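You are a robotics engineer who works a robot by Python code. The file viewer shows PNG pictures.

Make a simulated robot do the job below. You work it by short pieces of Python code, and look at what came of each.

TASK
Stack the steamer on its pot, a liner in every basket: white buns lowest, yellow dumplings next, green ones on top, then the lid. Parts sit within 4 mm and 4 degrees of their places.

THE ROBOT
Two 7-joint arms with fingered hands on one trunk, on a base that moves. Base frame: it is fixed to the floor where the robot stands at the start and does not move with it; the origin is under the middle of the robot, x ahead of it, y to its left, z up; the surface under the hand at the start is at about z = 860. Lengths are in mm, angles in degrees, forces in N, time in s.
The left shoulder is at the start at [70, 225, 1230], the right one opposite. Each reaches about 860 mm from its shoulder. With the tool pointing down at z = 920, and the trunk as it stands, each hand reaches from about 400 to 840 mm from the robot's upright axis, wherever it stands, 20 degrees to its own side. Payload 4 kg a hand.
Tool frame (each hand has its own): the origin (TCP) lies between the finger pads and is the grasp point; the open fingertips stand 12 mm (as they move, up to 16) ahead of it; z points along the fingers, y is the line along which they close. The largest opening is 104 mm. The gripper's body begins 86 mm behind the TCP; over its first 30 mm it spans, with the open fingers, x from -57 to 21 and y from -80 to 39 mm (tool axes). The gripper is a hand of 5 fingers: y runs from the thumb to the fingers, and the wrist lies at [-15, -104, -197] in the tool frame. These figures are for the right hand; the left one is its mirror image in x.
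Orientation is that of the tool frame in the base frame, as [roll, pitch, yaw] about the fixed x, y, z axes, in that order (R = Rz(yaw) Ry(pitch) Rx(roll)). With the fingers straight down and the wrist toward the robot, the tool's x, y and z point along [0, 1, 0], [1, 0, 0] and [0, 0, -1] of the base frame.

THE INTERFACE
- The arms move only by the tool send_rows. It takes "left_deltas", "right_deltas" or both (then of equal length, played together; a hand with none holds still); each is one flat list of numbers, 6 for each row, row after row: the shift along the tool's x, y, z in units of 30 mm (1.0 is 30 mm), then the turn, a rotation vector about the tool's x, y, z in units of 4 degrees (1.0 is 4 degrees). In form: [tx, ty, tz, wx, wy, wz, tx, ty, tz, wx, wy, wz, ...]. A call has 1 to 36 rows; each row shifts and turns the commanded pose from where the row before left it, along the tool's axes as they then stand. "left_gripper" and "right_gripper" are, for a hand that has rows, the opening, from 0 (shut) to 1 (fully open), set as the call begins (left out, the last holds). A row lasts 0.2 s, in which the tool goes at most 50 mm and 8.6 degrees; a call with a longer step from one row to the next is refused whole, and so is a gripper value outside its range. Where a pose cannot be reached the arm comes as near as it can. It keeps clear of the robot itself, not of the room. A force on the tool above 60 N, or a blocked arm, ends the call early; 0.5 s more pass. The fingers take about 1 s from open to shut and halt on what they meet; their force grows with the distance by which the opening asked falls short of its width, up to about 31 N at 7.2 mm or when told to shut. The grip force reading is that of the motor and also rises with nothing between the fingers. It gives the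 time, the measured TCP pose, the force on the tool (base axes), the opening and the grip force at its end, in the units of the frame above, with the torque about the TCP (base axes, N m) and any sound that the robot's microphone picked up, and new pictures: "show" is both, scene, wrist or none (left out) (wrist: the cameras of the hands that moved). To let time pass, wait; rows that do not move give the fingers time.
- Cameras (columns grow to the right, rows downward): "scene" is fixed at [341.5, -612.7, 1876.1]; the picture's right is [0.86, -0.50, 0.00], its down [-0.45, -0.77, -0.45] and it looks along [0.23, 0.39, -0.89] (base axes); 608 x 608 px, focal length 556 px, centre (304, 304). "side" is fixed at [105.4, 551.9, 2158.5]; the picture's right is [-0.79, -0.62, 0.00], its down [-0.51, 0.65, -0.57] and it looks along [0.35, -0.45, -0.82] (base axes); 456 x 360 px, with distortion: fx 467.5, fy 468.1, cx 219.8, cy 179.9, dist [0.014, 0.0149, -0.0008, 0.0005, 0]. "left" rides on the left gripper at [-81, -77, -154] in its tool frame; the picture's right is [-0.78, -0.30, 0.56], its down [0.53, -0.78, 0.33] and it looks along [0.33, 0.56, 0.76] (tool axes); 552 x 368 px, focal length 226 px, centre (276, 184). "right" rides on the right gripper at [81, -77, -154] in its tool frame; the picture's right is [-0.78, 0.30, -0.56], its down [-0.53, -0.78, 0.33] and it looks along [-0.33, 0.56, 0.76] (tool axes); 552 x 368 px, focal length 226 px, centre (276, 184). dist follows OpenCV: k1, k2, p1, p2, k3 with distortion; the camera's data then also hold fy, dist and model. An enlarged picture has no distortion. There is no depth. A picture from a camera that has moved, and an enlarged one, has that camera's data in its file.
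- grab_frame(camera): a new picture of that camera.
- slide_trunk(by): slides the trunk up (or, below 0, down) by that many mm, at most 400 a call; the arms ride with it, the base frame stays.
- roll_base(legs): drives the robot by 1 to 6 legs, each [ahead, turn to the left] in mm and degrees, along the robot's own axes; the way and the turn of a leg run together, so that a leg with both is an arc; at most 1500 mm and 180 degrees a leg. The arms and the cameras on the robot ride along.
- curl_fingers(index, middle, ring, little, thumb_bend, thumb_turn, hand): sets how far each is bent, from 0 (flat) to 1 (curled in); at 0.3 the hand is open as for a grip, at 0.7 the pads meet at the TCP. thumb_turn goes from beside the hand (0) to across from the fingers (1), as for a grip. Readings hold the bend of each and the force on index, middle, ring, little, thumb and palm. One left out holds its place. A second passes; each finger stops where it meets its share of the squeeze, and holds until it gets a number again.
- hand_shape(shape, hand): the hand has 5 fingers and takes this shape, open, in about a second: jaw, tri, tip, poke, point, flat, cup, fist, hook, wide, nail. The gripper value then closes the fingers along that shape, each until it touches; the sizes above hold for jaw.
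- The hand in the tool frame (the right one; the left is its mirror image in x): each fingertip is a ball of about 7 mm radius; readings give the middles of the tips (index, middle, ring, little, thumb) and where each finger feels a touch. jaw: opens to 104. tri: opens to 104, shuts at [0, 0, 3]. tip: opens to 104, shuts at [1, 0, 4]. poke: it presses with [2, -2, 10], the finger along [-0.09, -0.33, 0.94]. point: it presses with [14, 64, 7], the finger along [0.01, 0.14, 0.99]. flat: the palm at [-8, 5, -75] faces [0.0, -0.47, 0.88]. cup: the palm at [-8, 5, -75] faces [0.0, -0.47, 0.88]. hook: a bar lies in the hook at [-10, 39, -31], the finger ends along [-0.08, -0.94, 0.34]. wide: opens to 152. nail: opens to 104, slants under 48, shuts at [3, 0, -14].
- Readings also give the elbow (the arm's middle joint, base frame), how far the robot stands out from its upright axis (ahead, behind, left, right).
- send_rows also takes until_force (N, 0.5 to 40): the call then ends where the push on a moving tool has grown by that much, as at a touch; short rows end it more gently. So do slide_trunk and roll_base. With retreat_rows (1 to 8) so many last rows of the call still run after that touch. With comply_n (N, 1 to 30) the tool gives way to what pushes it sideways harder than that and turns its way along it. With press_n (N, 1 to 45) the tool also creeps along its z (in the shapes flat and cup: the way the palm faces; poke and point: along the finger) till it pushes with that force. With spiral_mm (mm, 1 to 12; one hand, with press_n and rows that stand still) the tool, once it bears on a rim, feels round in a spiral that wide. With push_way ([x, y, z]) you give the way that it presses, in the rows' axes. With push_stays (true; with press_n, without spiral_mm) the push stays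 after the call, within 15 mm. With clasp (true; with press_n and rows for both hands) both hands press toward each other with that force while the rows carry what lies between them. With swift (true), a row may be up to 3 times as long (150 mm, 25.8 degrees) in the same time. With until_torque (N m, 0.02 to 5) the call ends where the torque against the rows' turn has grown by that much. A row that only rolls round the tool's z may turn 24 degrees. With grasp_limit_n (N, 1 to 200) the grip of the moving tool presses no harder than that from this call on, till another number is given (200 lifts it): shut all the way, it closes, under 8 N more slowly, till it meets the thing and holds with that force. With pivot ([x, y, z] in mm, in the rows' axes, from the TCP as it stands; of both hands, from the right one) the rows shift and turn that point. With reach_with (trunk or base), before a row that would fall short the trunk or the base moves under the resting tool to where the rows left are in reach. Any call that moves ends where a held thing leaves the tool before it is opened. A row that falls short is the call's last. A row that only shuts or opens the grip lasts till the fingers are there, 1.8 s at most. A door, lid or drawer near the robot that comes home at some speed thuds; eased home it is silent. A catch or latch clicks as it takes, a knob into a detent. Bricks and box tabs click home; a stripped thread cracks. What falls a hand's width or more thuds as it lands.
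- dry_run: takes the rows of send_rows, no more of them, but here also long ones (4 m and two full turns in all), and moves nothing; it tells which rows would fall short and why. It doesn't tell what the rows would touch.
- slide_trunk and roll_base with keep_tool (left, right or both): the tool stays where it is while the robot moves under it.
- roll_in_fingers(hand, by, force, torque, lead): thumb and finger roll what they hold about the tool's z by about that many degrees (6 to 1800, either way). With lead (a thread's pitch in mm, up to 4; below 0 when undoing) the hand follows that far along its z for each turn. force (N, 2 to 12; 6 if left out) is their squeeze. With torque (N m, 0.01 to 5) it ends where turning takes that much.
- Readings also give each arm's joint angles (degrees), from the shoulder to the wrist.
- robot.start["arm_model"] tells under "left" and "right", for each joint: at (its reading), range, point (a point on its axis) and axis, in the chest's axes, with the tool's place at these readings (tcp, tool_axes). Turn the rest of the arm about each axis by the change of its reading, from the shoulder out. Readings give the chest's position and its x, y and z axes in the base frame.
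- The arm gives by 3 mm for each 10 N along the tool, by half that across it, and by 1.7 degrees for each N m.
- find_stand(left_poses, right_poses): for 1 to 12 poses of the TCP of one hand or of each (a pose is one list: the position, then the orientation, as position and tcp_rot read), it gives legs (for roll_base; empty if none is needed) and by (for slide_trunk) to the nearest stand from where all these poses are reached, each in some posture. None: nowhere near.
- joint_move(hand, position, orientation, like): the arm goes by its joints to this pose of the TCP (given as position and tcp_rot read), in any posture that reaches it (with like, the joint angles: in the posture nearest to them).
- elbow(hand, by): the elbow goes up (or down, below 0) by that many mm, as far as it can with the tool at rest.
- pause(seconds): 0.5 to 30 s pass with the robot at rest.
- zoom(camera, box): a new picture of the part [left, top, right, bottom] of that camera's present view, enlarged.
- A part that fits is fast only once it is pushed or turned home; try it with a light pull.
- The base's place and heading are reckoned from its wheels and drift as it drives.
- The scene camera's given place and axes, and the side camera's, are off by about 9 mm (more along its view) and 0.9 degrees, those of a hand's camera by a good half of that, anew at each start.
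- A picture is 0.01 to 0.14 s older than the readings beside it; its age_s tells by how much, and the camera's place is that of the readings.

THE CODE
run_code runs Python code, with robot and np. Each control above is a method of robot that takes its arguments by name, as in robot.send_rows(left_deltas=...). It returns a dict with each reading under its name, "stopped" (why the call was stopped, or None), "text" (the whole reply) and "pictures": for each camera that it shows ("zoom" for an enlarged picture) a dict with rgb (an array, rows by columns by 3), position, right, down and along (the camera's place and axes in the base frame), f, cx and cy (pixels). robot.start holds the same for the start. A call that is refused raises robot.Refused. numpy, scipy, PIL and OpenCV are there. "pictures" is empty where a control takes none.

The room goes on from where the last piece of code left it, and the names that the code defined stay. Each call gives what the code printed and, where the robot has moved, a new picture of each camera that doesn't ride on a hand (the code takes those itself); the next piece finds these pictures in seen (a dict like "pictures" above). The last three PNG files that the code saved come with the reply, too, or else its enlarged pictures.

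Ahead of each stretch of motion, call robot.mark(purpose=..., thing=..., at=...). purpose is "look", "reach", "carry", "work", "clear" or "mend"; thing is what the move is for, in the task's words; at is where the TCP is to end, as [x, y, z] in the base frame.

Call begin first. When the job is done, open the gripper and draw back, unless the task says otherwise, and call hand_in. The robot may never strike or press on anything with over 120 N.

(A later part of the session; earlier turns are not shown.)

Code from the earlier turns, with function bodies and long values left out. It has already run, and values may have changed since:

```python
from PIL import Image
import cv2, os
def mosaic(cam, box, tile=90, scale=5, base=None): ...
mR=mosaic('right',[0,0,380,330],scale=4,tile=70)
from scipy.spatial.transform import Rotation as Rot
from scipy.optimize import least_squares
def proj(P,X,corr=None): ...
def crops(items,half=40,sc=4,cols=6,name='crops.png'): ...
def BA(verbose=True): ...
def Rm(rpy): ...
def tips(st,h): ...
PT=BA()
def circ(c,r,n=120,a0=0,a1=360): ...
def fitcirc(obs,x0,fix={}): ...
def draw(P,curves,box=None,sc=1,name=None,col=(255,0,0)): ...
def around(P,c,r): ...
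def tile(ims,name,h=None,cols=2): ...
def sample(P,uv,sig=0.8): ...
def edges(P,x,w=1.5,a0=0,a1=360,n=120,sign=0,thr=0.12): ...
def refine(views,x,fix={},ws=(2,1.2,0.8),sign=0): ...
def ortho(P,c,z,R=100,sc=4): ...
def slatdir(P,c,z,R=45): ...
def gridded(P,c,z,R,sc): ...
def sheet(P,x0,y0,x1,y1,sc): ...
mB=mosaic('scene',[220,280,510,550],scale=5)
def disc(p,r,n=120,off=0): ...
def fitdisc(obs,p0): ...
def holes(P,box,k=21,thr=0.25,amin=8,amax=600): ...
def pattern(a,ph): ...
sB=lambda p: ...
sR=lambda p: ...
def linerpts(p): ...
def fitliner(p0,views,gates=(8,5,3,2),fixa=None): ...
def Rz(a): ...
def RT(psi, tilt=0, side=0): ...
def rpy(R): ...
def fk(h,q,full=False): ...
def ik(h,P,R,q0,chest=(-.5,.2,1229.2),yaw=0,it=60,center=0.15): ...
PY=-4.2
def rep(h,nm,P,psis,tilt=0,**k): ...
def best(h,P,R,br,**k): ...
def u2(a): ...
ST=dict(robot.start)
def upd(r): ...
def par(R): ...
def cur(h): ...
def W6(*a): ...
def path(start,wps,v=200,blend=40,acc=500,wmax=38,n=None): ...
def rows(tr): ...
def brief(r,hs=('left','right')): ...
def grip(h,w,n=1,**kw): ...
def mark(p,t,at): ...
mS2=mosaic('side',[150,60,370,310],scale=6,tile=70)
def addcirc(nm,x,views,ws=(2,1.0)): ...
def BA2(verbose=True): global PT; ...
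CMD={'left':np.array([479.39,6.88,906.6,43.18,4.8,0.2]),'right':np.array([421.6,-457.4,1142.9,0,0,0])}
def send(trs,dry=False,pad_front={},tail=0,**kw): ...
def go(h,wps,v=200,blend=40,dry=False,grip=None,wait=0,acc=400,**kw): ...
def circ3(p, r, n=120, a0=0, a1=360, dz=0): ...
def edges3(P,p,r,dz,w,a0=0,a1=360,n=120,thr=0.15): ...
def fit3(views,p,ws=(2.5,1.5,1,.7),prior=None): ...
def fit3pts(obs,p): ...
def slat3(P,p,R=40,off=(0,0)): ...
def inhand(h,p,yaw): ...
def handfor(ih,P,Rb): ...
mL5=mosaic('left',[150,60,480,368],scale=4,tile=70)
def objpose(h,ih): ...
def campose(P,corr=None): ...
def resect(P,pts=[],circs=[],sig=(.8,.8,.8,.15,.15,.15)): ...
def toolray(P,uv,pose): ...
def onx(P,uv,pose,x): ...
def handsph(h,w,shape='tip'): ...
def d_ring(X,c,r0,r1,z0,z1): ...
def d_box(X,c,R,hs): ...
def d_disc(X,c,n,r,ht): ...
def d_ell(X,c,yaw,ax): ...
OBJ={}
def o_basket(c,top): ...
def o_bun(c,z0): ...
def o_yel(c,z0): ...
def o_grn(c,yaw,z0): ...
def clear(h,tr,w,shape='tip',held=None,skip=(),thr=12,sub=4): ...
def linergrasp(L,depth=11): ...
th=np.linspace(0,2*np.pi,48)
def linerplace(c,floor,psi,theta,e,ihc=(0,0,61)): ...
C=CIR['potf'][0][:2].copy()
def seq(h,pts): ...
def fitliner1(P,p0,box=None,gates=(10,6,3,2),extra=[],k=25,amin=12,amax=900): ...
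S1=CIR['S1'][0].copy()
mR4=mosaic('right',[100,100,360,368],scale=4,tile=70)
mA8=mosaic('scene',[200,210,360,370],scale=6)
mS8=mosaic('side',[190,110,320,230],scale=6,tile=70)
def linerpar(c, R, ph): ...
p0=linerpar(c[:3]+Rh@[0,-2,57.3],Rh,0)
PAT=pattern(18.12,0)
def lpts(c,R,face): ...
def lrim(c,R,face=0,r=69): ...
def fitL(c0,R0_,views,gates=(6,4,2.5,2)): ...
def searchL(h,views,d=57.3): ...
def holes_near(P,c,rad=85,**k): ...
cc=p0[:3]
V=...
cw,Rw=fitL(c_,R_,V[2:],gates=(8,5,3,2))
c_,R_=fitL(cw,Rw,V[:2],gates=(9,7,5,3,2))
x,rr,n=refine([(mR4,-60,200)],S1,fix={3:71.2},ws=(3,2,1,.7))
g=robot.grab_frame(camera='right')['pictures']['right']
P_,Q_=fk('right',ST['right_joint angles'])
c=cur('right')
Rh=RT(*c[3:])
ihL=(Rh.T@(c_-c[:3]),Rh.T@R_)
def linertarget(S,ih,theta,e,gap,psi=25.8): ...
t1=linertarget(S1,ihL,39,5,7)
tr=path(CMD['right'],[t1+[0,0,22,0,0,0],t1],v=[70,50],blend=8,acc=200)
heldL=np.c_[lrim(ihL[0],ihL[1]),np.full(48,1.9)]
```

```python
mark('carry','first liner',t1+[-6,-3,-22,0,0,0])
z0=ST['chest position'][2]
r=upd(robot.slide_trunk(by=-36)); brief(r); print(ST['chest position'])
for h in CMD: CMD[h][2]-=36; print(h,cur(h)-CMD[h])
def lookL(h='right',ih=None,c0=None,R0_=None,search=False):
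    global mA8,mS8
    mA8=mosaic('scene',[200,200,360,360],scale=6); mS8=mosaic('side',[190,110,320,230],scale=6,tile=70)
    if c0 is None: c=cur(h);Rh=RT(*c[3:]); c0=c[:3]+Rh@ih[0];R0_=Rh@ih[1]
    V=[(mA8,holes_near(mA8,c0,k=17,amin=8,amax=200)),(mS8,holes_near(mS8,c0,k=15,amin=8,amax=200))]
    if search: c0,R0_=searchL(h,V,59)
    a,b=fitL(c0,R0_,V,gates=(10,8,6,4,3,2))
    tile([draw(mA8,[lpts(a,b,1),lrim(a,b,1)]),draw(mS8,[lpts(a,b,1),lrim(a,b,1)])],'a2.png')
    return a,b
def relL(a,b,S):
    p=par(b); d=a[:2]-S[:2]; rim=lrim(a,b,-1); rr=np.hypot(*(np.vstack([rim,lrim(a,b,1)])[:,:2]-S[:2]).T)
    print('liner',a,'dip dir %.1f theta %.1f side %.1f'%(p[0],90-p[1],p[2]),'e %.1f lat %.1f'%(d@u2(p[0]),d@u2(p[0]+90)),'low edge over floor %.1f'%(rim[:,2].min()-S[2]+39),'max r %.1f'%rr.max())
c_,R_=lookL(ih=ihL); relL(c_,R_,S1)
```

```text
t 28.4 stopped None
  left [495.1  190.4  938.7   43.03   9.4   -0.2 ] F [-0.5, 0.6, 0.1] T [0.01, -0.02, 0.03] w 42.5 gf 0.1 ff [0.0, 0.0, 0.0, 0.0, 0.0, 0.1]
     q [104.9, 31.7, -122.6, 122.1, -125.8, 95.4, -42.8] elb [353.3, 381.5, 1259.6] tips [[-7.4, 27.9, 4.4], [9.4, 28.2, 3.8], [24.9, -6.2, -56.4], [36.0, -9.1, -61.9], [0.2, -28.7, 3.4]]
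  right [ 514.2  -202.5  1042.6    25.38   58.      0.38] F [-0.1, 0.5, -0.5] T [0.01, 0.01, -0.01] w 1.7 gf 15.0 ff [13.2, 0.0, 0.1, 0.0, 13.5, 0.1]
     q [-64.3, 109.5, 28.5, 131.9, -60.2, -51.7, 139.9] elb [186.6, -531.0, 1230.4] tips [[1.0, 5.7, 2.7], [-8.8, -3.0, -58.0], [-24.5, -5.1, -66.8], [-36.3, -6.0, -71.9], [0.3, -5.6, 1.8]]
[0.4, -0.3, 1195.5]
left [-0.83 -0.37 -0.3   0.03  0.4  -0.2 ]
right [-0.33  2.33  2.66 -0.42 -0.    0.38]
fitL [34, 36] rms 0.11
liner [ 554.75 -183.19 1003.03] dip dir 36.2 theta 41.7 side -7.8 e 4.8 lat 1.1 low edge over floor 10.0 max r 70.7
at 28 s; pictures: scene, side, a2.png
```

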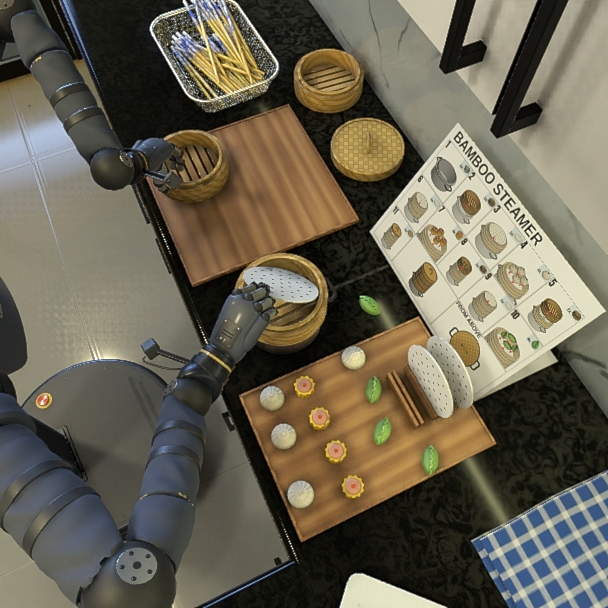

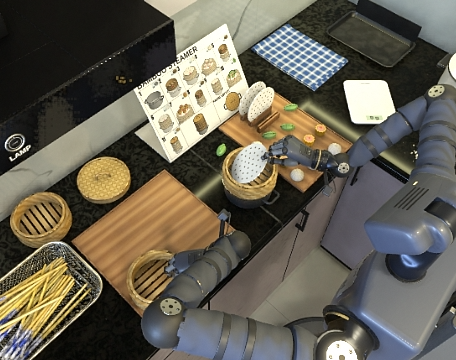

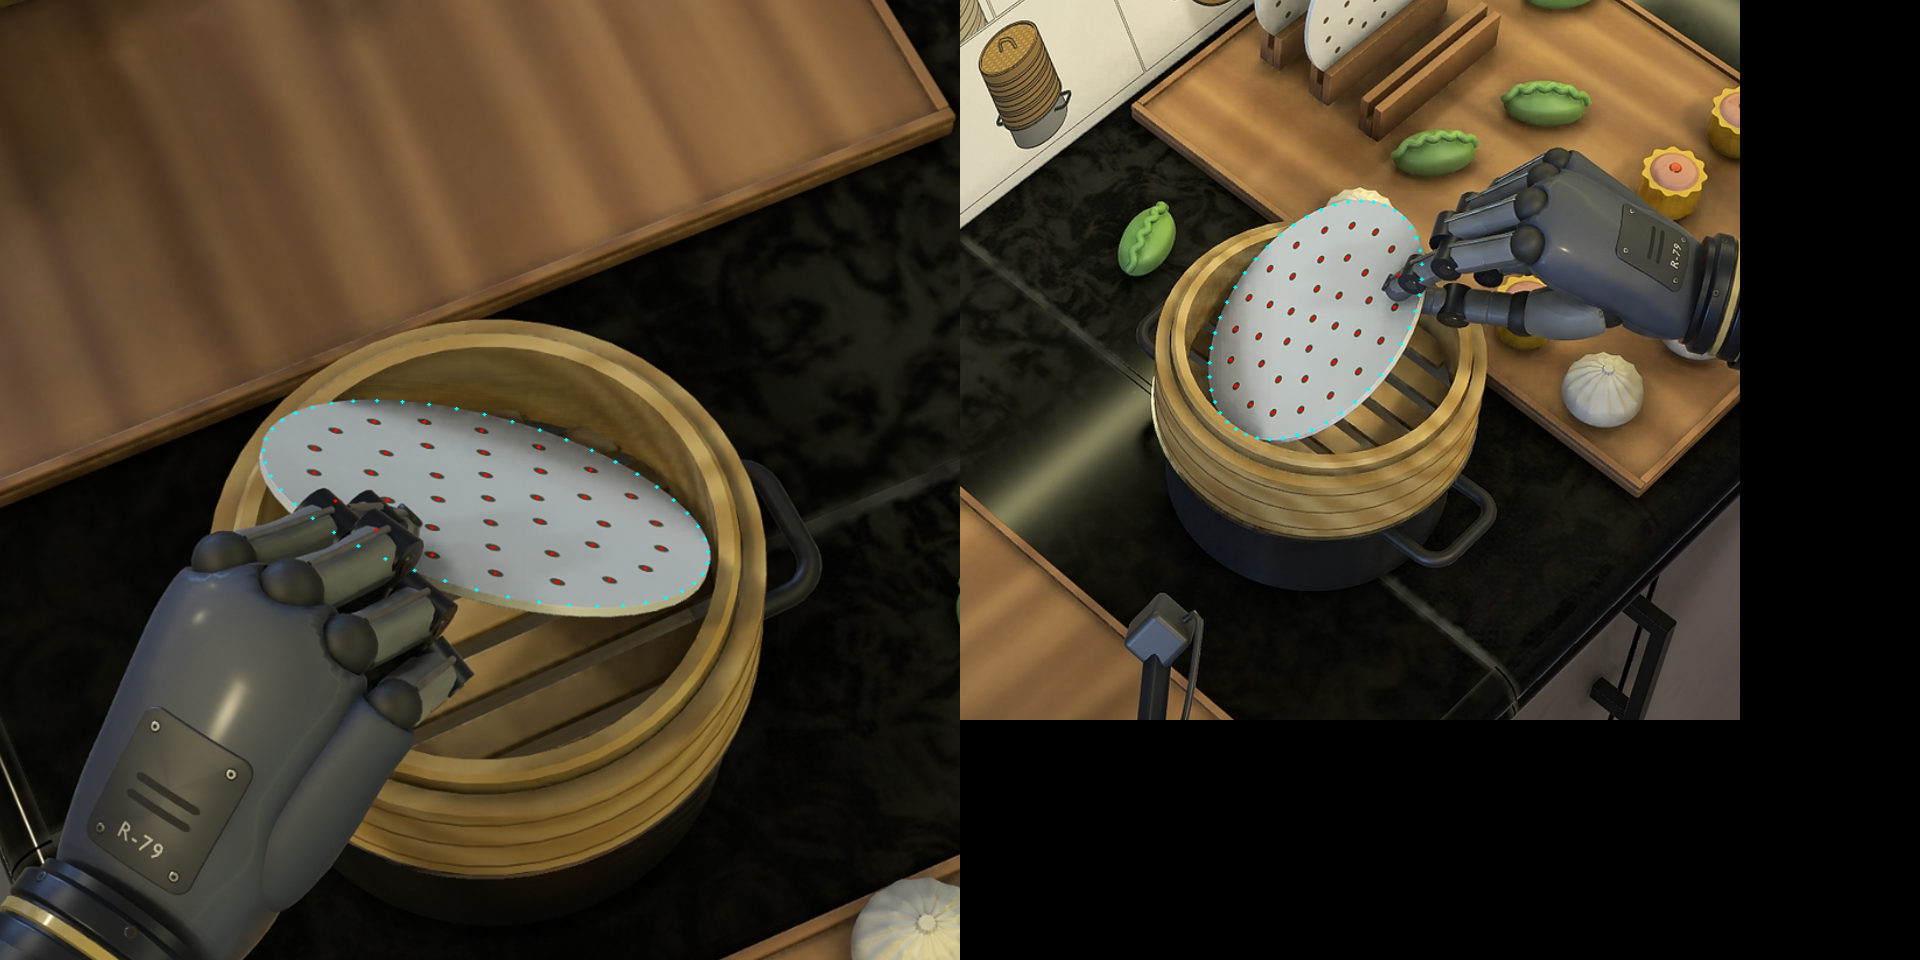

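```python
c=cur('right');Rh=RT(*c[3:]); ihL=(Rh.T@(c_-c[:3]),Rh.T@R_); off=c-CMD['right']
def linerlow(S,ih,t1,theta,e,psi=25.8):
    d=np.linalg.norm(ih[0]-[0,0,2.5]); tt=np.radians(theta)
    piv=np.r_[S[:2]+(e-d*np.cos(tt))*u2(psi),S[2]-39+(69+d)*np.sin(tt)+1.9*np.cos(tt)]
    return np.r_[piv-RT(*t1[3:])@[0,0,2.5],t1[3:]]
t1=linertarget(S1,ihL,41,7.5,1); t2=linerlow(S1,ihL,t1,30.5,7.0); print(t1,t2)
tr=path(CMD['right'],[t1-0.7*off,t2-0.7*off],v=[25,22],blend=4,acc=100)
clear('right',tr+0.7*off,3,thr=25);clear('right',np.array([t2,t2+np.r_[-35*u2(25.8),4,0,0,0]]),13,thr=25)
d=send({'right':np.vstack([tr,t2+[-30,-15,0,0,0,0]])},dry=True)
if 'every row' in d['text']:
    r=send({'right':tr},until_force=3,tail=2); print(r.get('right_mean force'),r.get('right_touch'))
    c=cur('right');Rn=RT(25.8,90-30.5); c_,R_=lookL(c0=c[:3]+RT(*c[3:])@[0,0,2.5]+Rn@[0,0,58.8],R0_=Rn); relL(c_,R_,S1)
```

```text
[ 517.56 -203.03 1032.82   12.57   57.65   10.08] [ 511.37 -206.3  1012.84   12.57   57.65   10.08]
clear right : S1~thumb 12.6@14.0/14
clear right : S1~thumb 8.5@0.0/1
15 rows: ['every row is in reach']
t 31.7 stopped None
  right [ 510.1  -206.6  1011.6    13.28   57.53    9.72] F [-0.7, 0.1, 0.0] T [0.0, -0.04, 0.0] w 2.2 gf 15.2 ff [13.9, 0.0, 0.0, 0.0, 13.9, 0.0]
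     q [-64.9, 121.2, 18.4, 130.8, -57.4, -69.3, 147.5] elb [238.2, -503.6, 1250.8] tips [[2.2, 4.7, 3.4], [-8.8, -3.0, -58.0], [-24.5, -5.1, -66.8], [-36.3, -6.0, -71.9], [1.5, -7.5, 1.3]]
  > right joints allow a turn about the tool's z of: [30.0, -140.0]
   err right [-1.5   1.34  0.62  0.41 -0.13 -0.1 ] 16 rows
[0.1, -0.06, -0.39] [[1.6, 0.6, 2.7], None, None, None, [0.5, -1.4, 1.5]]
fitL [36, 36] rms 0.13
liner [ 558.47 -184.23  980.85] dip dir 19.7 theta 30.5 side 4.8 e 7.5 lat 0.2 low edge over floor -1.5 max r 71.1
at 32 s; pictures: scene, side, a2.png
```

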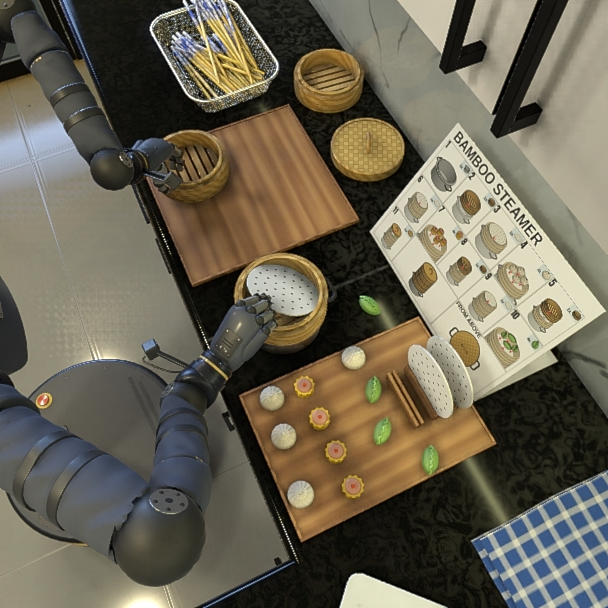

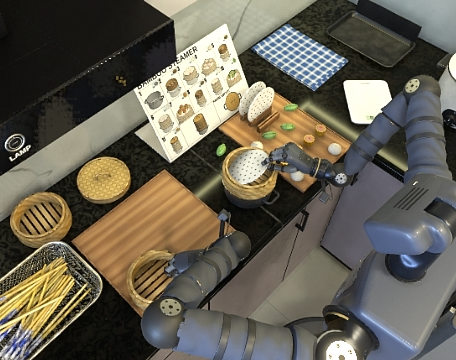

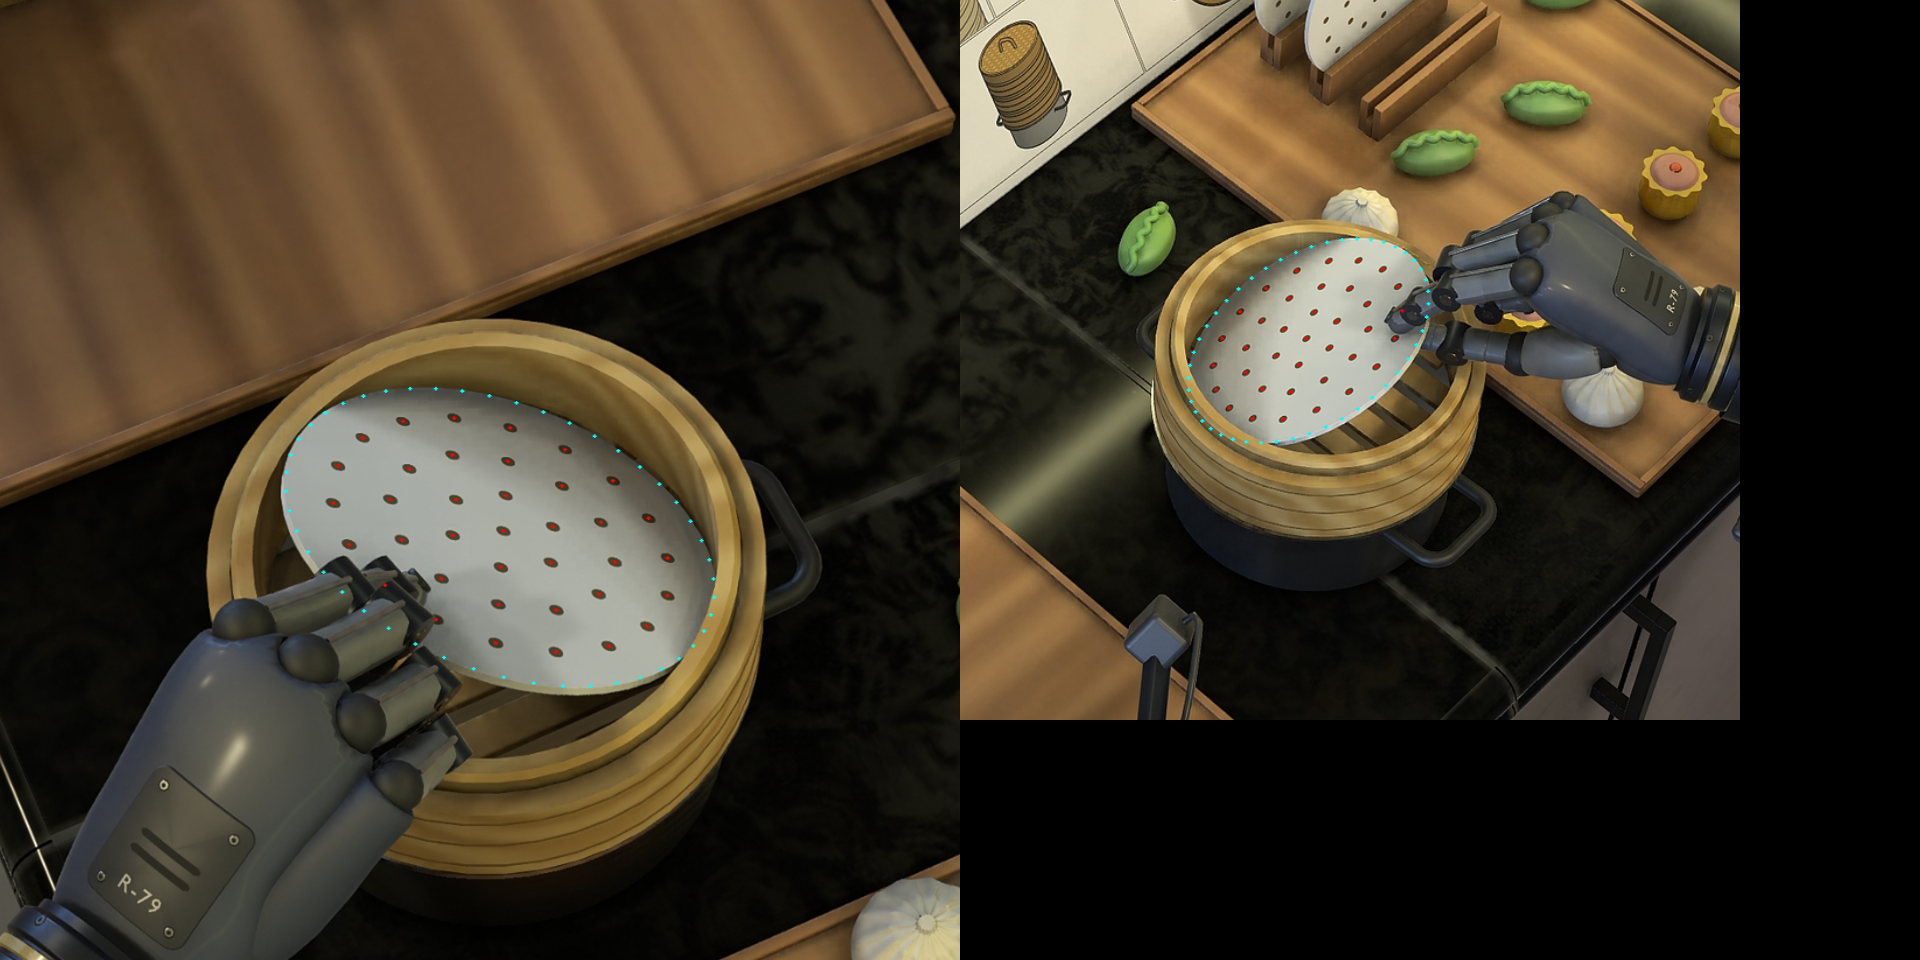

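```python
c=CMD['right']; t=c+np.r_[-36*u2(23),3,0,0,0]
mark('clear','first liner',t)
r=go('right',[t],v=120,acc=500,grip=12,wait=2)
c_,R_=lookL(c0=np.r_[S1[:2],946.3],R0_=RT(24.5,90)); print(c_,R_[:,1],np.degrees(np.arctan2(R_[1,2],R_[0,2])))
```

```text
t 33.8 stopped None
  right [ 478.6  -218.7  1014.3    13.24   57.33    9.67] F [-0.1, 0.2, -1.0] T [-0.01, 0.03, -0.03] w 11.7 gf 0.1 ff [0.1, 0.0, 0.0, 0.1, 0.1, 0.1]
     q [-60.0, 114.8, 11.3, 135.5, -62.7, -68.1, 145.7] elb [200.2, -523.9, 1246.9] tips [[1.0, 12.2, 4.1], [-9.2, -4.5, -53.1], [-25.1, -7.1, -59.9], [-36.9, -8.3, -65.9], [0.5, -13.1, 2.6]]
  > right joints allow a turn about the tool's z of: [40.0, -140.0]
   err right [ 0.14  3.3   0.32  0.38 -0.32 -0.15] 5 rows
fitL [36, 31] rms 0.18
[ 553.22 -186.24  945.71] [-0. -0.  1.] 24.796891389663617
at 34 s; pictures: scene, side, a2.png
```

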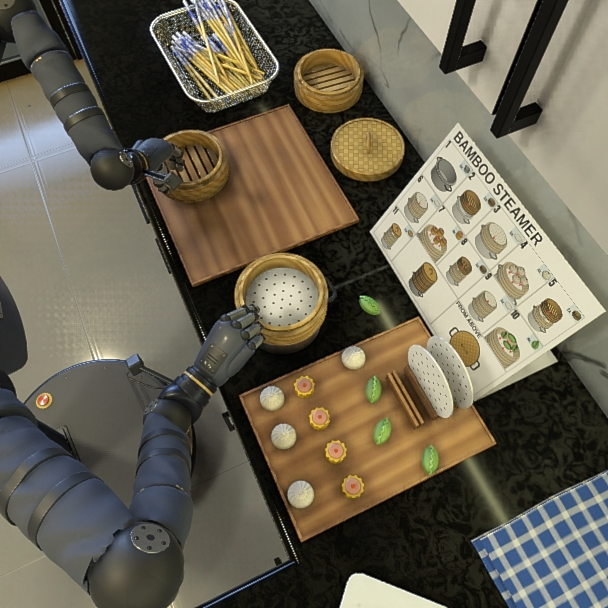

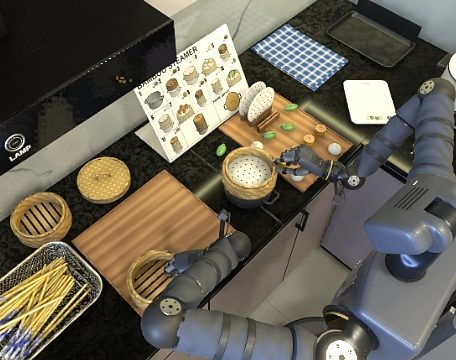

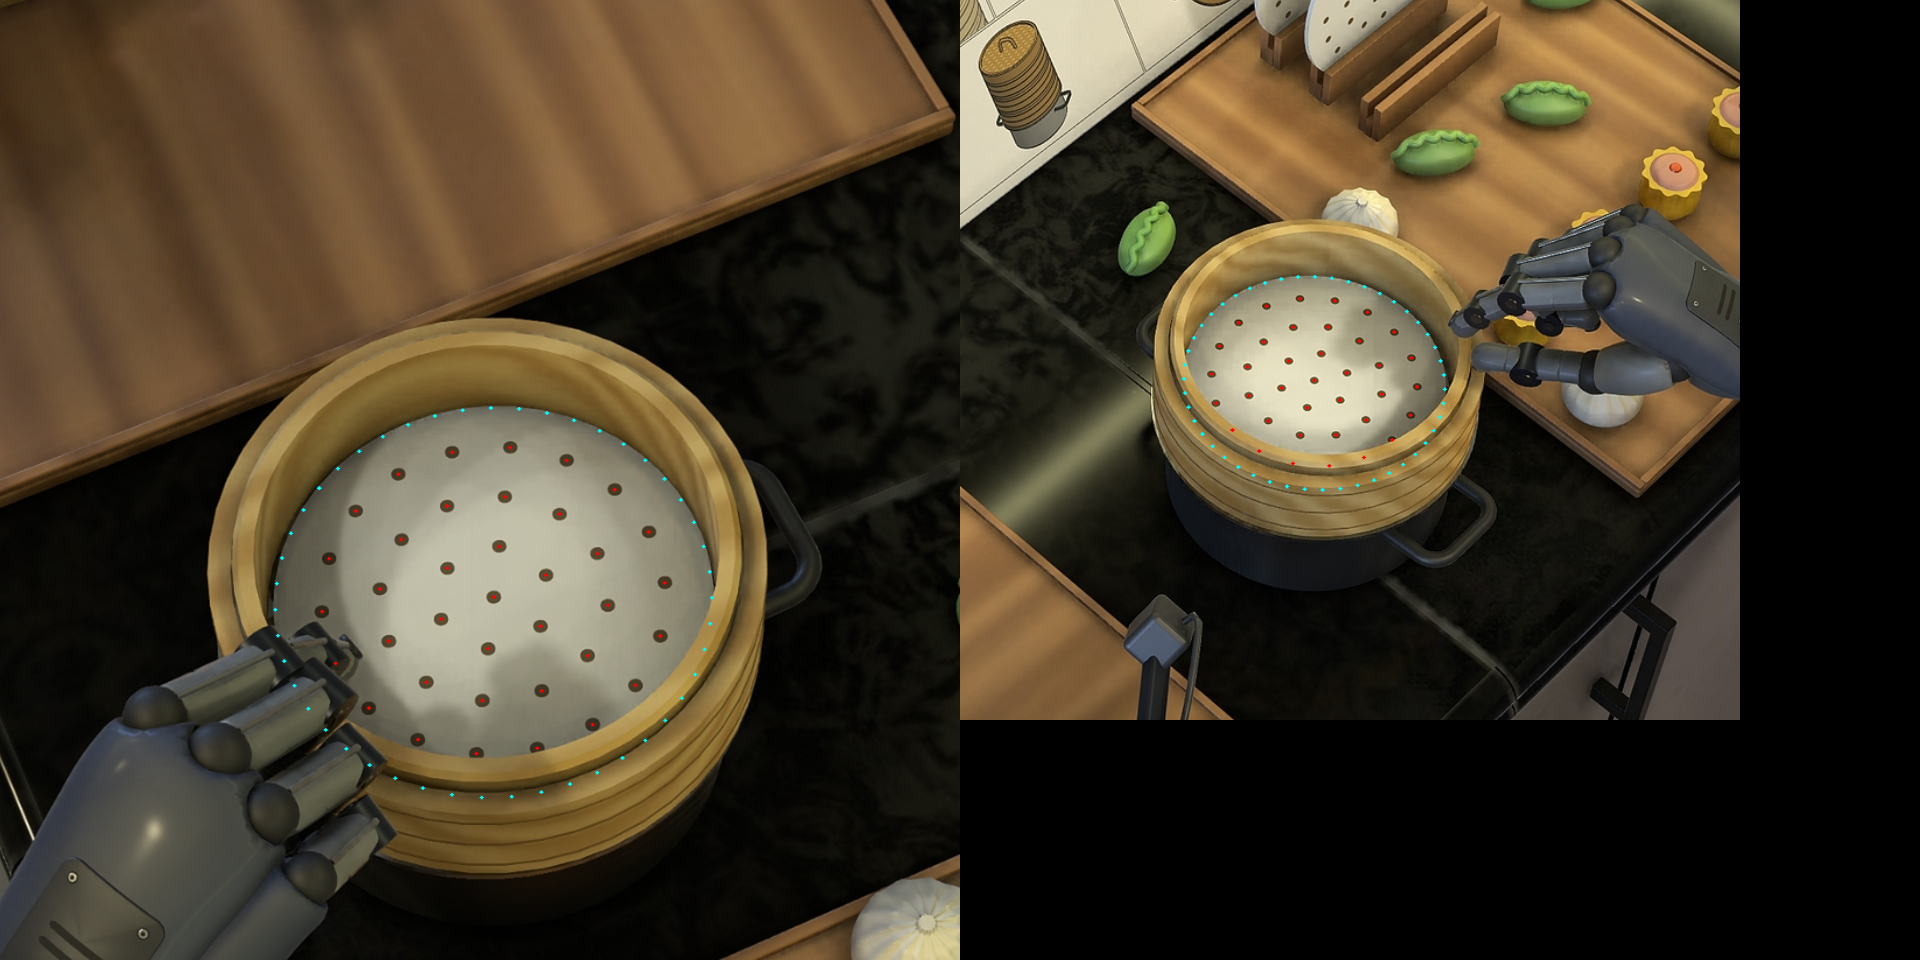

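```python
def segm(P,kind):
    a=P['rgb'].astype(np.float32)+1; r,g,b=a[...,0],a[...,1],a[...,2]
    if kind=='W': m=(b/r>0.58)&(g>45)
    if kind=='G': m=(g/r>1.08)&(g/b>1.35)&(g>25)
    if kind=='Y': m=((g/r>0.74)&(b/r<0.4))|((b/r>0.45)&(r/g>1.25))
    return cv2.morphologyEx(m.astype(np.uint8),cv2.MORPH_CLOSE,np.ones((5,5),np.uint8))
def hull(c,views,kind,zs):
    out=[]
    ms_=[(P,segm(P,kind)) for P in views]
    for z in zs:
        row=[]
        for P,m in ms_:
            rr=0
            for r_ in np.arange(2,30,0.25):
                q=proj(P,circ([c[0],c[1],z],r_,60)).astype(int)
                ok=(q[:,0]>=0)&(q[:,1]>=0)&(q[:,0]<m.shape[1])&(q[:,1]<m.shape[0])
                if m[q[ok,1],q[ok,0]].mean()<0.93: break
                rr=r_
            row.append(rr)
        out.append(row)
    return np.array(out)
zs=np.arange(862,903,2)
print(np.c_[zs,hull(PT['W1'],[mL5,mR,mS2],'W',zs),hull(PT['W3'],[mB,mR,mS2],'W',zs)])
ims=[]
for P,n,cv in [(mL5,'W1',[(868,14),(873,20.5),(878,22.5),(884,21),(890,16)]),(mL5,'Y1',[(868,16),(880,17),(895,19)]),(mS2,'W1',[(868,14),(873,20.5),(878,22.5),(884,21),(890,16)]),(mS2,'Y1',[(868,16),(880,17),(895,19)])]:
    c=PT[n]; q=proj(P,c-[0,0,16]); h=40*P['f']/np.linalg.norm(campose(P)[0]-c)*(1.4 if P is mL5 else 1)
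    ims.append(draw(P,[circ([c[0],c[1],z],r_,50) for z,r_ in cv],[q[0]-h,q[1]-h,q[0]+h,q[1]+h],sc=600/(2*h)))
tile(ims,'a1.png')
```

```text
[[862.    12.25  19.75  14.5   21.5   19.5   13.  ]
 [864.    14.    20.    15.75  21.75  20.    14.75]
 [866.    15.5   20.5   17.25  21.75  20.25  16.25]
 [868.    17.    21.    18.5   22.    21.    17.75]
 [870.    19.    21.25  20.    22.25  21.5   19.5 ]
 [872.    20.5   21.75  21.25  22.5   22.    21.  ]
 [874.    22.    22.25  22.5   22.5   22.5   22.25]
 [876.    22.5   22.5   22.75  22.75  22.75  22.75]
 [878.    22.75  22.5   22.5   22.5   22.75  22.75]
 [880.    22.5   22.25  22.25  22.25  22.25  22.25]
 [882.    22.    21.75  21.75  22.    22.    22.  ]
 [884.    21.5   21.25  20.75  21.75  21.25  21.  ]
 [886.    20.    20.75  19.5   21.5   20.5   19.5 ]
 [888.    18.    20.    18.    21.    19.75  18.  ]
 [890.    16.25  19.5   17.    20.75  19.    16.25]
 [892.    14.25  18.75  15.5   20.5   18.5   14.75]
 [894.    12.25  18.    14.    20.25  17.75  13.25]
 [896.    10.25  17.5   12.75  20.    17.    11.5 ]
 [898.     8.    16.75  11.25  19.75  16.25  10.  ]
 [900.     5.5   16.     9.25  19.5   15.5    7.75]
 [902.     3.    15.5    7.75  19.    14.5    6.  ]]
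at 34 s; pictures: a1.png
```

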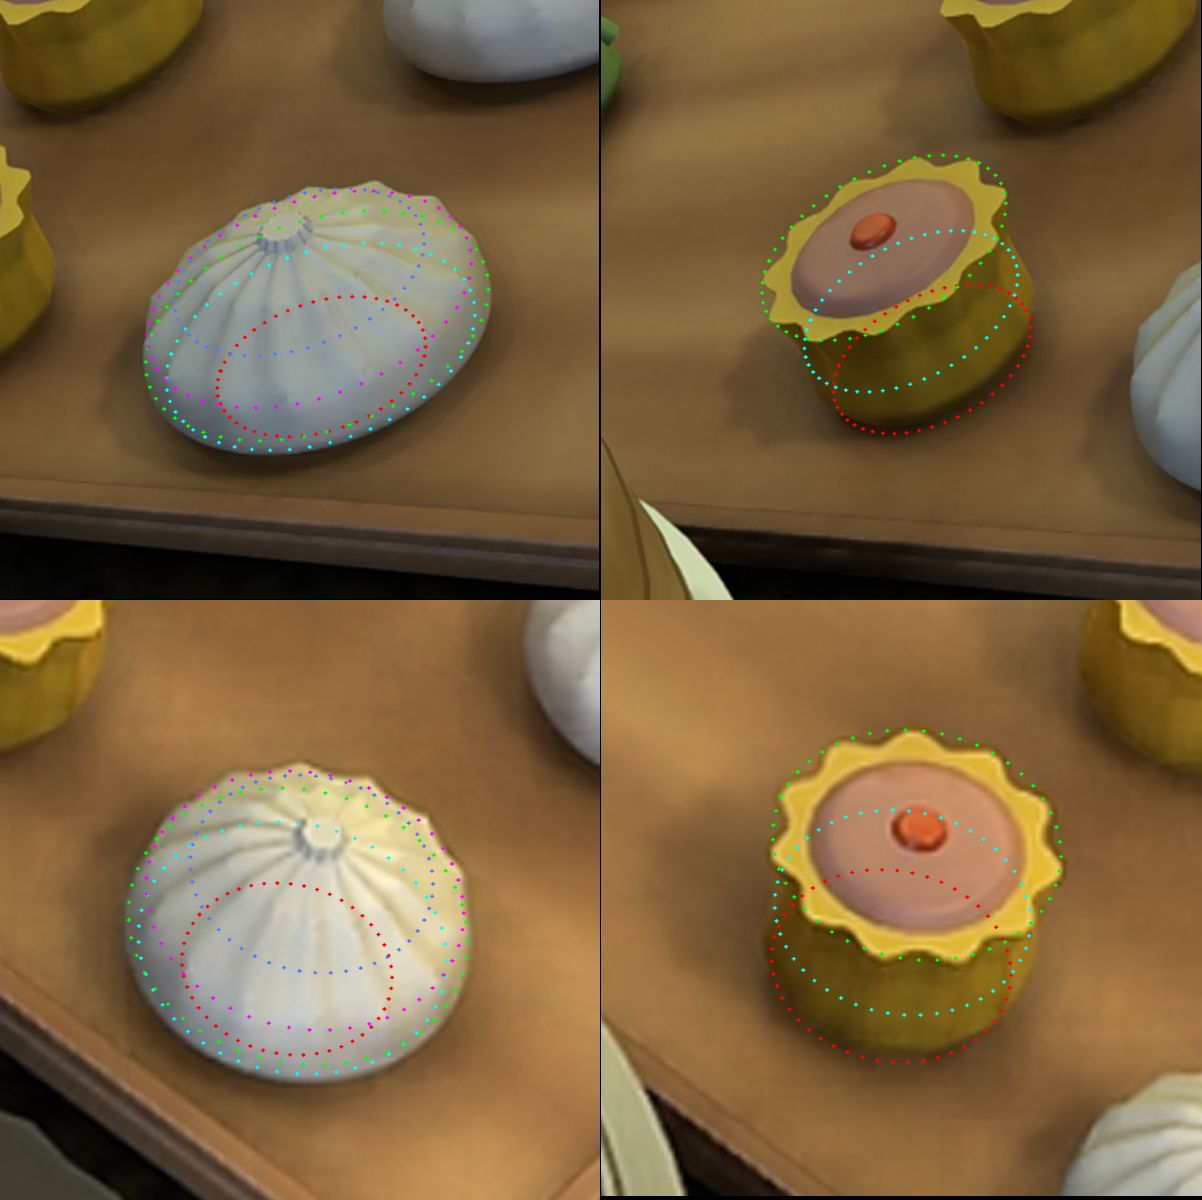

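```python
ZT=868.4
for k in range(1,5): OBJ['W%d'%k]=(lambda c:lambda X:np.minimum(d_ell(X,np.r_[c[:2],ZT+9],0,np.array([22.75,22.75,18])),d_ring(X,c,0,5,ZT,ZT+31)))(PT['W%d'%k]);OBJ['Y%d'%k]=o_yel(PT['Y%d'%k],ZT)
def o_bun(c,z0): return lambda X:np.minimum(d_ell(X,np.r_[c[:2],z0+9],0,np.array([22.75,22.75,18])),d_ring(X,c,0,5,z0,z0+31))
tc=(PT['TRnr']+PT['TRfl'])/2
def trayrim(X):
    q=np.abs((X-tc)@Rz(-5.7)); return d_rect(q[:,0],q[:,1],X[:,2])
def d_rect(a,b,z):
    s=np.maximum(a-195,b-139); d=np.abs(s+3)-3; return np.hypot(np.maximum(d,0),np.maximum(z-873,0))
OBJ['trayrim']=trayrim; OBJ.pop('L0',None)
def o_basket(c,top): return lambda X:np.minimum.reduce([d_ring(X,c,71,78,top-39,top),d_ring(X,c,71,86,top-54,top-8),d_ring(X,c,0,86,top-54,top-45)])
OBJ['S1']=o_basket(S1,S1[2])
CC=(C+S1[:2])/2
PL={ph:CC+39*u2(PY+ph) for ph in(45,135,225,315)}
def at(h,p,w,**k): clear(h,np.array([p+[0,0,60,0,0,0],p]),w,sub=12,**k)
for ph in PL: OBJ['p%d'%ph]=o_bun(PL[ph],947.6)
for ph,psis in [(135,[41,30,50]),(315,[41,30,50]),(225,[131,120,110,-49,-35]),(45,[131,120,110,-49,-35])]:
    for ps in psis: print(ph,ps,end=' '); at('right',W6(PL[ph],947.6+13,ps),54,skip=['p%d'%ph],thr=14)
for ph in PL: OBJ.pop('p%d'%ph)
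for k in range(1,5):
    for ps in(41,70,100): print('W',k,ps,end=' '); at('right',W6(PT['W%d'%k][:2],881.5,ps),60,skip=['W%d'%k,'table'])
ch=np.array(ST['chest position'])
for ps in (-49,-35,41,110,120,131):
    for ph in([135,315] if ps==41 else [45,225]):
        print(ph,ps,best('right',[*PL[ph],960],RT(ps),'cur',chest=ch),best('right',[*PL[ph],1030],RT(ps),'cur',chest=ch))
```

```text
135 41 clear right : S1~index 0.8@1.0/1; p45~index 10.7@1.0/1; p225~thumb 9.5@1.0/1
135 30 clear right : S1~thumb -0.6@1.0/1; p45~index 4.3@1.0/1
135 50 clear right : S1~index -3.3@1.0/1; p225~thumb 4.3@1.0/1
315 41 clear right : S1~thumb 5.0@1.0/1; p45~index 7.2@1.0/1; p225~thumb 9.7@1.0/1
315 30 clear right : S1~index 2.0@1.0/1; p225~thumb 3.4@1.0/1
315 50 clear right : S1~thumb 0.9@1.0/1; p45~index 1.8@1.0/1
225 131 clear right : S1~index 1.1@1.0/1; p135~index 10.7@1.0/1; p315~thumb 9.5@1.0/1
225 120 clear right : S1~thumb 0.1@1.0/1; p135~index 4.3@1.0/1
225 110 clear right : S1~thumb -3.8@1.0/1; p135~index -1.4@1.0/1
225 -49 clear right : S1~thumb 4.3@1.0/1; p135~thumb 9.7@1.0/1; p315~index 7.2@1.0/1
225 -35 clear right : S1~thumb -1.9@1.0/1; p315~index -1.0@1.0/1
45 131 clear right : S1~thumb 4.7@1.0/1; p135~index 7.2@1.0/1; p315~thumb 9.7@1.0/1
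45 120 clear right : S1~index 1.3@1.0/1; p315~thumb 3.4@1.0/1
45 110 clear right : S1~index -3.2@1.0/1; p315~thumb -2.0@1.0/1
45 -49 clear right : S1~index 1.5@1.0/1; p135~thumb 9.5@1.0/1; p315~index 10.7@1.0/1
45 -35 clear right : S1~index -4.8@1.0/1; p135~thumb 1.5@1.0/1
W 1 41 clear right : trayrim~index -2.0@1.0/1
W 1 70 clear right : W2~thumb 7.2@1.0/1; trayrim~index -1.0@1.0/1
W 1 100 clear right : trayrim~index -1.4@1.0/1
W 2 41 clear right : trayrim~thumb 7.6@1.0/1
W 2 70 clear right : W1~index 6.0@1.0/1
W 2 100 clear right : ok
W 3 41 clear right : trayrim~thumb -0.5@1.0/1
W 3 70 clear right : trayrim~thumb 9.4@1.0/1
W 3 100 clear right : trayrim~index 7.1@1.0/1
W 4 41 clear right : trayrim~index -1.4@1.0/1
W 4 70 clear right : trayrim~index 5.1@1.0/1
W 4 100 clear right : G1~thumb 4.6@1.0/1; trayrim~index 4.4@1.0/1
45 -49 [84, 30, -89, 98, 51, -105, 113] e0 m10 el[365, -371, 1165] [100, 29, -98, 98, 65, -102, 114] e0 m13 el[363, -370, 1245]
225 -49 [86, 42, -92, 114, 53, -105, 118] e0 m10 el[328, -431, 1177] [104, 42, -101, 114, 67, -103, 118] e0 m12 el[324, -429, 1255]
45 -35 [78, 34, -81, 102, 44, -101, 98] e0 m14 el[350, -392, 1139] [93, 34, -88, 102, 57, -100, 99] e0 m15 el[354, -394, 1212]
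225 -35 [77, 46, -82, 118, 45, -102, 101] e0 m13 el[307, -450, 1144] [95, 47, -90, 118, 59, -101, 102] e0 m14 el[310, -452, 1216]
135 41 [56, 50, -54, 113, 65, -69, 13] e0 m31 el[264, -467, 1080] [67, 50, -54, 113, 73, -76, 15] e0 m31 el[281, -467, 1117]
315 41 [57, 51, -50, 99, 73, -68, -2] e0 m45 el[262, -470, 1084] [71, 53, -58, 100, 81, -71, 1] e0 m44 el[274, -478, 1136]
45 110 [75, 32, -67, 65, 109, -90, -79] e0 m25 el[351, -385, 1126] [82, 32, -68, 65, 113, -95, -75] e0 m20 el[357, -386, 1163]
225 110 [70, 46, -66, 82, 111, -89, -76] e0 m26 el[300, -451, 1122] [79, 47, -66, 82, 116, -94, -71] e0 m21 el[307, -452, 1156]
45 120 [77, 29, -71, 59, 111, -96, -89] e0 m19 el[362, -368, 1136] [85, 29, -72, 59, 115, -100, -85] e0 m15 el[367, -369, 1173]
225 120 [74, 44, -70, 78, 114, -94, -85] e0 m21 el[313, -440, 1131] [82, 44, -71, 78, 119, -98, -81] e0 m17 el[319, -440, 1166]
45 131 [80, 25, -75, 53, 113, -101, -100] e0 m14 el[374, -348, 1147] [87, 25, -76, 53, 118, -105, -97] e0 m10 el[377, -349, 1185]
225 131 [77, 41, -75, 74, 116, -98, -96] e0 m17 el[327, -426, 1142] [86, 41, -76, 74, 121, -103, -91] e0 m12 el[332, -427, 1179]
at 34 s; pictures: none, as the robot has not moved
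```

```python
def jpath(h,q0,q1,n=20):
    ch=np.array(ST['chest position']); out=[];el=[]
    for t in np.linspace(0,1,n+1):
        p,r_,pts,_=fk(h,np.array(q0)*(1-t)+np.array(q1)*t,True); out.append(np.r_[p+ch,par(r_)]); el.append(pts[3]+ch)
    return np.array(out),np.array(el)
q0=ST['right_joint angles']
for nm,P,ps in [('W2',[433.6,-397.5,990],41),('W2',[433.6,-397.5,990],10),('W3',[409,-500,990],41),('W1',[450,-325,990],15)]:
    for seed in ([40,75,-60,110,70,-50,0],[-20,80,0,120,60,-50,30],[30,70,-50,120,60,-50,30]):
        q1,e,mg,el=ik('right',P,RT(ps),seed,chest=ch,center=0.03)
        T,E=jpath('right',q0,q1)
        print(nm,ps,np.round(q1),e,np.round(el)); print(np.round(T[::4]).tolist()); clear('right',T,12,thr=30,sub=1)
```

```text
W2 41 [ 47.  96. -51. 113. 110. -51. -30.] 1.9857306711128166e-13 [  65. -554. 1217.]
[[479.0, -219.0, 1014.0, 13.0, 57.0, 10.0], [518.0, -391.0, 994.0, 14.0, 40.0, -29.0], [476.0, -509.0, 974.0, 2.0, 16.0, -40.0], [422.0, -532.0, 948.0, -0.0, -7.0, -34.0], [407.0, -480.0, 943.0, 17.0, -16.0, -15.0], [434.0, -398.0, 990.0, 41.0, -0.0, 0.0]]
clear right : S1~thumb 11.9@0.0/20; W3~index 27.1@15.0/20
W2 41 [-23.  79.  29. 113.  98. -65. -26.] 2.57069166703974e-13 [  66. -551. 1140.]
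[[479.0, -219.0, 1014.0, 13.0, 57.0, 10.0], [529.0, -363.0, 1000.0, 11.0, 46.0, -23.0], [508.0, -468.0, 976.0, 0.0, 24.0, -35.0], [462.0, -497.0, 949.0, -2.0, 0.0, -32.0], [434.0, -462.0, 946.0, 15.0, -13.0, -16.0], [434.0, -397.0, 990.0, 41.0, -0.0, 0.0]]
clear right : S1~thumb 11.9@0.0/20
W2 41 [ 38.  97. -43. 113. 111. -50. -31.] 9.748165871593729e-14 [  66. -554. 1225.]
[[479.0, -219.0, 1014.0, 13.0, 57.0, 10.0], [518.0, -386.0, 989.0, 14.0, 40.0, -28.0], [478.0, -501.0, 968.0, 3.0, 15.0, -39.0], [425.0, -525.0, 944.0, 1.0, -8.0, -34.0], [408.0, -476.0, 942.0, 19.0, -16.0, -15.0], [434.0, -397.0, 990.0, 41.0, -0.0, 0.0]]
clear right : S1~thumb 11.9@0.0/20; W3~index 26.8@15.0/20
W2 10 [ 44. 100. -50. 125.  78. -46.  24.] 1.3304076500245285e-13 [  51. -552. 1234.]
[[479.0, -219.0, 1014.0, 13.0, 57.0, 10.0], [515.0, -349.0, 1005.0, 12.0, 45.0, -18.0], [497.0, -448.0, 995.0, 2.0, 30.0, -27.0], [459.0, -485.0, 978.0, -5.0, 14.0, -25.0], [435.0, -460.0, 969.0, -2.0, 2.0, -15.0], [434.0, -398.0, 990.0, 10.0, -0.0, -0.0]]
clear right : S1~thumb 11.9@0.0/20
W2 10 [-22.  73.  31. 125.  71. -69.  16.] 2.354182516708555e-13 [  55. -544. 1109.]
[[479.0, -219.0, 1014.0, 13.0, 57.0, 10.0], [525.0, -338.0, 1021.0, 5.0, 52.0, -12.0], [517.0, -431.0, 1010.0, -6.0, 39.0, -21.0], [484.0, -469.0, 988.0, -13.0, 21.0, -22.0], [453.0, -451.0, 974.0, -7.0, 4.0, -14.0], [434.0, -397.0, 990.0, 10.0, 0.0, 0.0]]
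clear right : S1~thumb 11.9@0.0/20
W2 10 [ 33. 102. -41. 125.  79. -43.  25.] 1.4626135475666573e-13 [  54. -550. 1249.]
[[479.0, -219.0, 1014.0, 13.0, 57.0, 10.0], [514.0, -341.0, 998.0, 13.0, 44.0, -17.0], [499.0, -435.0, 986.0, 4.0, 28.0, -26.0], [462.0, -472.0, 972.0, -3.0, 13.0, -25.0], [437.0, -453.0, 967.0, -0.0, 1.0, -15.0], [434.0, -398.0, 990.0, 10.0, -0.0, -0.0]]
clear right : S1~thumb 11.0@1.0/20
W3 41 [ 49. 103. -59.  99. 127. -55. -55.] 4.274508812582791e-13 [  35. -550. 1240.]
[[479.0, -219.0, 1014.0, 13.0, 57.0, 10.0], [520.0, -426.0, 987.0, 15.0, 36.0, -36.0], [456.0, -574.0, 975.0, -2.0, 8.0, -49.0], [378.0, -610.0, 952.0, -6.0, -20.0, -42.0], [360.0, -565.0, 944.0, 18.0, -26.0, -14.0], [409.0, -500.0, 990.0, 41.0, -0.0, -0.0]]
clear right : S1~thumb 11.9@0.0/20
W3 41 [-28.  72.  43.  99. 101. -79. -43.] 1.7024357324560072e-13 [  42. -543. 1108.]
[[479.0, -219.0, 1014.0, 13.0, 57.0, 10.0], [540.0, -396.0, 1014.0, 10.0, 48.0, -29.0], [507.0, -533.0, 997.0, -6.0, 25.0, -42.0], [443.0, -580.0, 965.0, -12.0, -4.0, -39.0], [406.0, -553.0, 952.0, 9.0, -20.0, -17.0], [409.0, -500.0, 990.0, 41.0, -0.0, 0.0]]
clear right : S1~thumb 11.9@0.0/20
W3 41 [ 44. 103. -55.  99. 129. -54. -56.] 1.9168084141114523e-13 [  37. -549. 1247.]
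[[479.0, -219.0, 1014.0, 13.0, 57.0, 10.0], [520.0, -423.0, 983.0, 15.0, 36.0, -36.0], [456.0, -569.0, 969.0, -1.0, 6.0, -49.0], [379.0, -605.0, 948.0, -5.0, -21.0, -41.0], [360.0, -561.0, 943.0, 19.0, -27.0, -13.0], [409.0, -500.0, 990.0, 41.0, 0.0, -0.0]]
clear right : S1~thumb 11.9@0.0/20
W1 15 [ 48.  87. -49. 128.  70. -58.  31.] 2.6853333690333684e-13 [ 105. -553. 1182.]
[[479.0, -219.0, 1014.0, 13.0, 57.0, 10.0], [515.0, -352.0, 1019.0, 8.0, 49.0, -15.0], [499.0, -443.0, 1008.0, -4.0, 36.0, -22.0], [472.0, -461.0, 982.0, -10.0, 20.0, -20.0], [456.0, -412.0, 968.0, -4.0, 6.0, -12.0], [450.0, -325.0, 990.0, 15.0, -0.0, -0.0]]
clear right : S1~thumb 11.9@0.0/20
W1 15 [-17. 101.  10. 128.  72. -45.  36.] 1.6077606085764645e-13 [ 109. -548. 1253.]
[[479.0, -219.0, 1014.0, 13.0, 57.0, 10.0], [515.0, -303.0, 993.0, 11.0, 46.0, -10.0], [513.0, -364.0, 975.0, 6.0, 31.0, -18.0], [491.0, -386.0, 962.0, 3.0, 16.0, -18.0], [466.0, -369.0, 964.0, 6.0, 4.0, -12.0], [450.0, -325.0, 990.0, 15.0, -0.0, 0.0]]
clear right : S1~thumb 7.5@1.0/20
W1 15 [ 39.  86. -39. 128.  70. -59.  30.] 8.61364463055914e-14 [ 105. -553. 1178.]
[[479.0, -219.0, 1014.0, 13.0, 57.0, 10.0], [516.0, -348.0, 1018.0, 8.0, 50.0, -14.0], [502.0, -436.0, 1008.0, -4.0, 37.0, -21.0], [475.0, -456.0, 983.0, -10.0, 20.0, -20.0], [458.0, -410.0, 969.0, -3.0, 6.0, -12.0], [450.0, -325.0, 990.0, 15.0, -0.0, 0.0]]
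clear right : S1~thumb 11.9@0.0/20
at 34 s; pictures: none, as the robot has not moved
```

```python
P=[433.6,-397.5,975]
for ps in (15,25):
  for seed in ([50,65,-45,120,60,-70,20],[40,55,-30,120,60,-70,20],[55,70,-60,120,60,-70,20]):
    q1,e,mg,el=ik('right',P,RT(ps),seed,chest=ch,center=0.0)
    T,E=jpath('right',q0,q1)
    print(ps,np.round(q1),e,np.round(el)); print(np.round(T[::4]).tolist()); clear('right',T,12,thr=40,sub=1)
```

```text
15 [ 32. 101. -43. 123.  83. -40.  16.] 1.692234278586737e-13 [  56. -551. 1246.]
[[479.0, -219.0, 1014.0, 13.0, 57.0, 10.0], [512.0, -346.0, 991.0, 14.0, 43.0, -19.0], [492.0, -441.0, 973.0, 5.0, 25.0, -28.0], [454.0, -475.0, 955.0, -0.0, 8.0, -26.0], [430.0, -453.0, 950.0, 4.0, -2.0, -15.0], [434.0, -397.0, 975.0, 15.0, -0.0, 0.0]]
clear right : S1~thumb 10.4@1.0/20
15 [ 15. 106. -31. 123.  85. -33.  17.] 8.830128425046654e-14 [  65. -544. 1280.]
[[479.0, -219.0, 1014.0, 13.0, 57.0, 10.0], [510.0, -333.0, 978.0, 15.0, 41.0, -17.0], [491.0, -419.0, 955.0, 8.0, 22.0, -26.0], [454.0, -453.0, 941.0, 4.0, 5.0, -24.0], [430.0, -438.0, 944.0, 7.0, -3.0, -14.0], [434.0, -398.0, 975.0, 15.0, -0.0, 0.0]]
clear right : S1~thumb 7.4@1.0/20; Y3~index 37.8@12.0/20
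15 [ 48.  99. -56. 123.  81. -44.  15.] 2.029445027477543e-13 [  53. -553. 1226.]
[[479.0, -219.0, 1014.0, 13.0, 57.0, 10.0], [513.0, -357.0, 999.0, 13.0, 44.0, -20.0], [490.0, -460.0, 985.0, 3.0, 27.0, -29.0], [449.0, -494.0, 964.0, -3.0, 10.0, -27.0], [428.0, -464.0, 953.0, 1.0, -1.0, -15.0], [434.0, -398.0, 975.0, 15.0, -0.0, 0.0]]
clear right : S1~thumb 11.9@0.0/20
25 [ 32. 100. -43. 119.  95. -40.  -4.] 2.3840019281361164e-13 [  58. -552. 1242.]
[[479.0, -219.0, 1014.0, 13.0, 57.0, 10.0], [513.0, -359.0, 985.0, 15.0, 40.0, -23.0], [485.0, -460.0, 963.0, 6.0, 20.0, -32.0], [441.0, -490.0, 943.0, 2.0, 1.0, -29.0], [420.0, -458.0, 941.0, 11.0, -8.0, -15.0], [434.0, -398.0, 975.0, 25.0, -0.0, 0.0]]
clear right : S1~thumb 10.8@1.0/20; W3~thumb 33.8@14.0/20
25 [ 17. 105. -31. 119.  99. -34.  -5.] 2.590880260097493e-13 [  65. -546. 1271.]
[[479.0, -219.0, 1014.0, 13.0, 57.0, 10.0], [510.0, -349.0, 973.0, 16.0, 38.0, -22.0], [483.0, -442.0, 946.0, 8.0, 16.0, -31.0], [439.0, -470.0, 930.0, 6.0, -2.0, -27.0], [419.0, -444.0, 936.0, 14.0, -9.0, -14.0], [434.0, -398.0, 975.0, 25.0, -0.0, 0.0]]
clear right : S1~thumb 8.1@1.0/20; W2~index 38.9@17.0/20; W3~thumb 32.2@13.0/20; Y3~index 29.2@11.0/20
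25 [ 48.  98. -56. 119.  93. -43.  -4.] 8.880501001563624e-14 [  55. -554. 1224.]
[[479.0, -219.0, 1014.0, 13.0, 57.0, 10.0], [514.0, -370.0, 994.0, 14.0, 42.0, -24.0], [483.0, -478.0, 975.0, 3.0, 22.0, -34.0], [437.0, -507.0, 952.0, -1.0, 3.0, -30.0], [418.0, -469.0, 943.0, 8.0, -7.0, -16.0], [434.0, -398.0, 975.0, 25.0, -0.0, 0.0]]
clear right : S1~thumb 11.9@0.0/20; W3~thumb 36.4@14.0/20
at 34 s; pictures: none, as the robot has not moved
```

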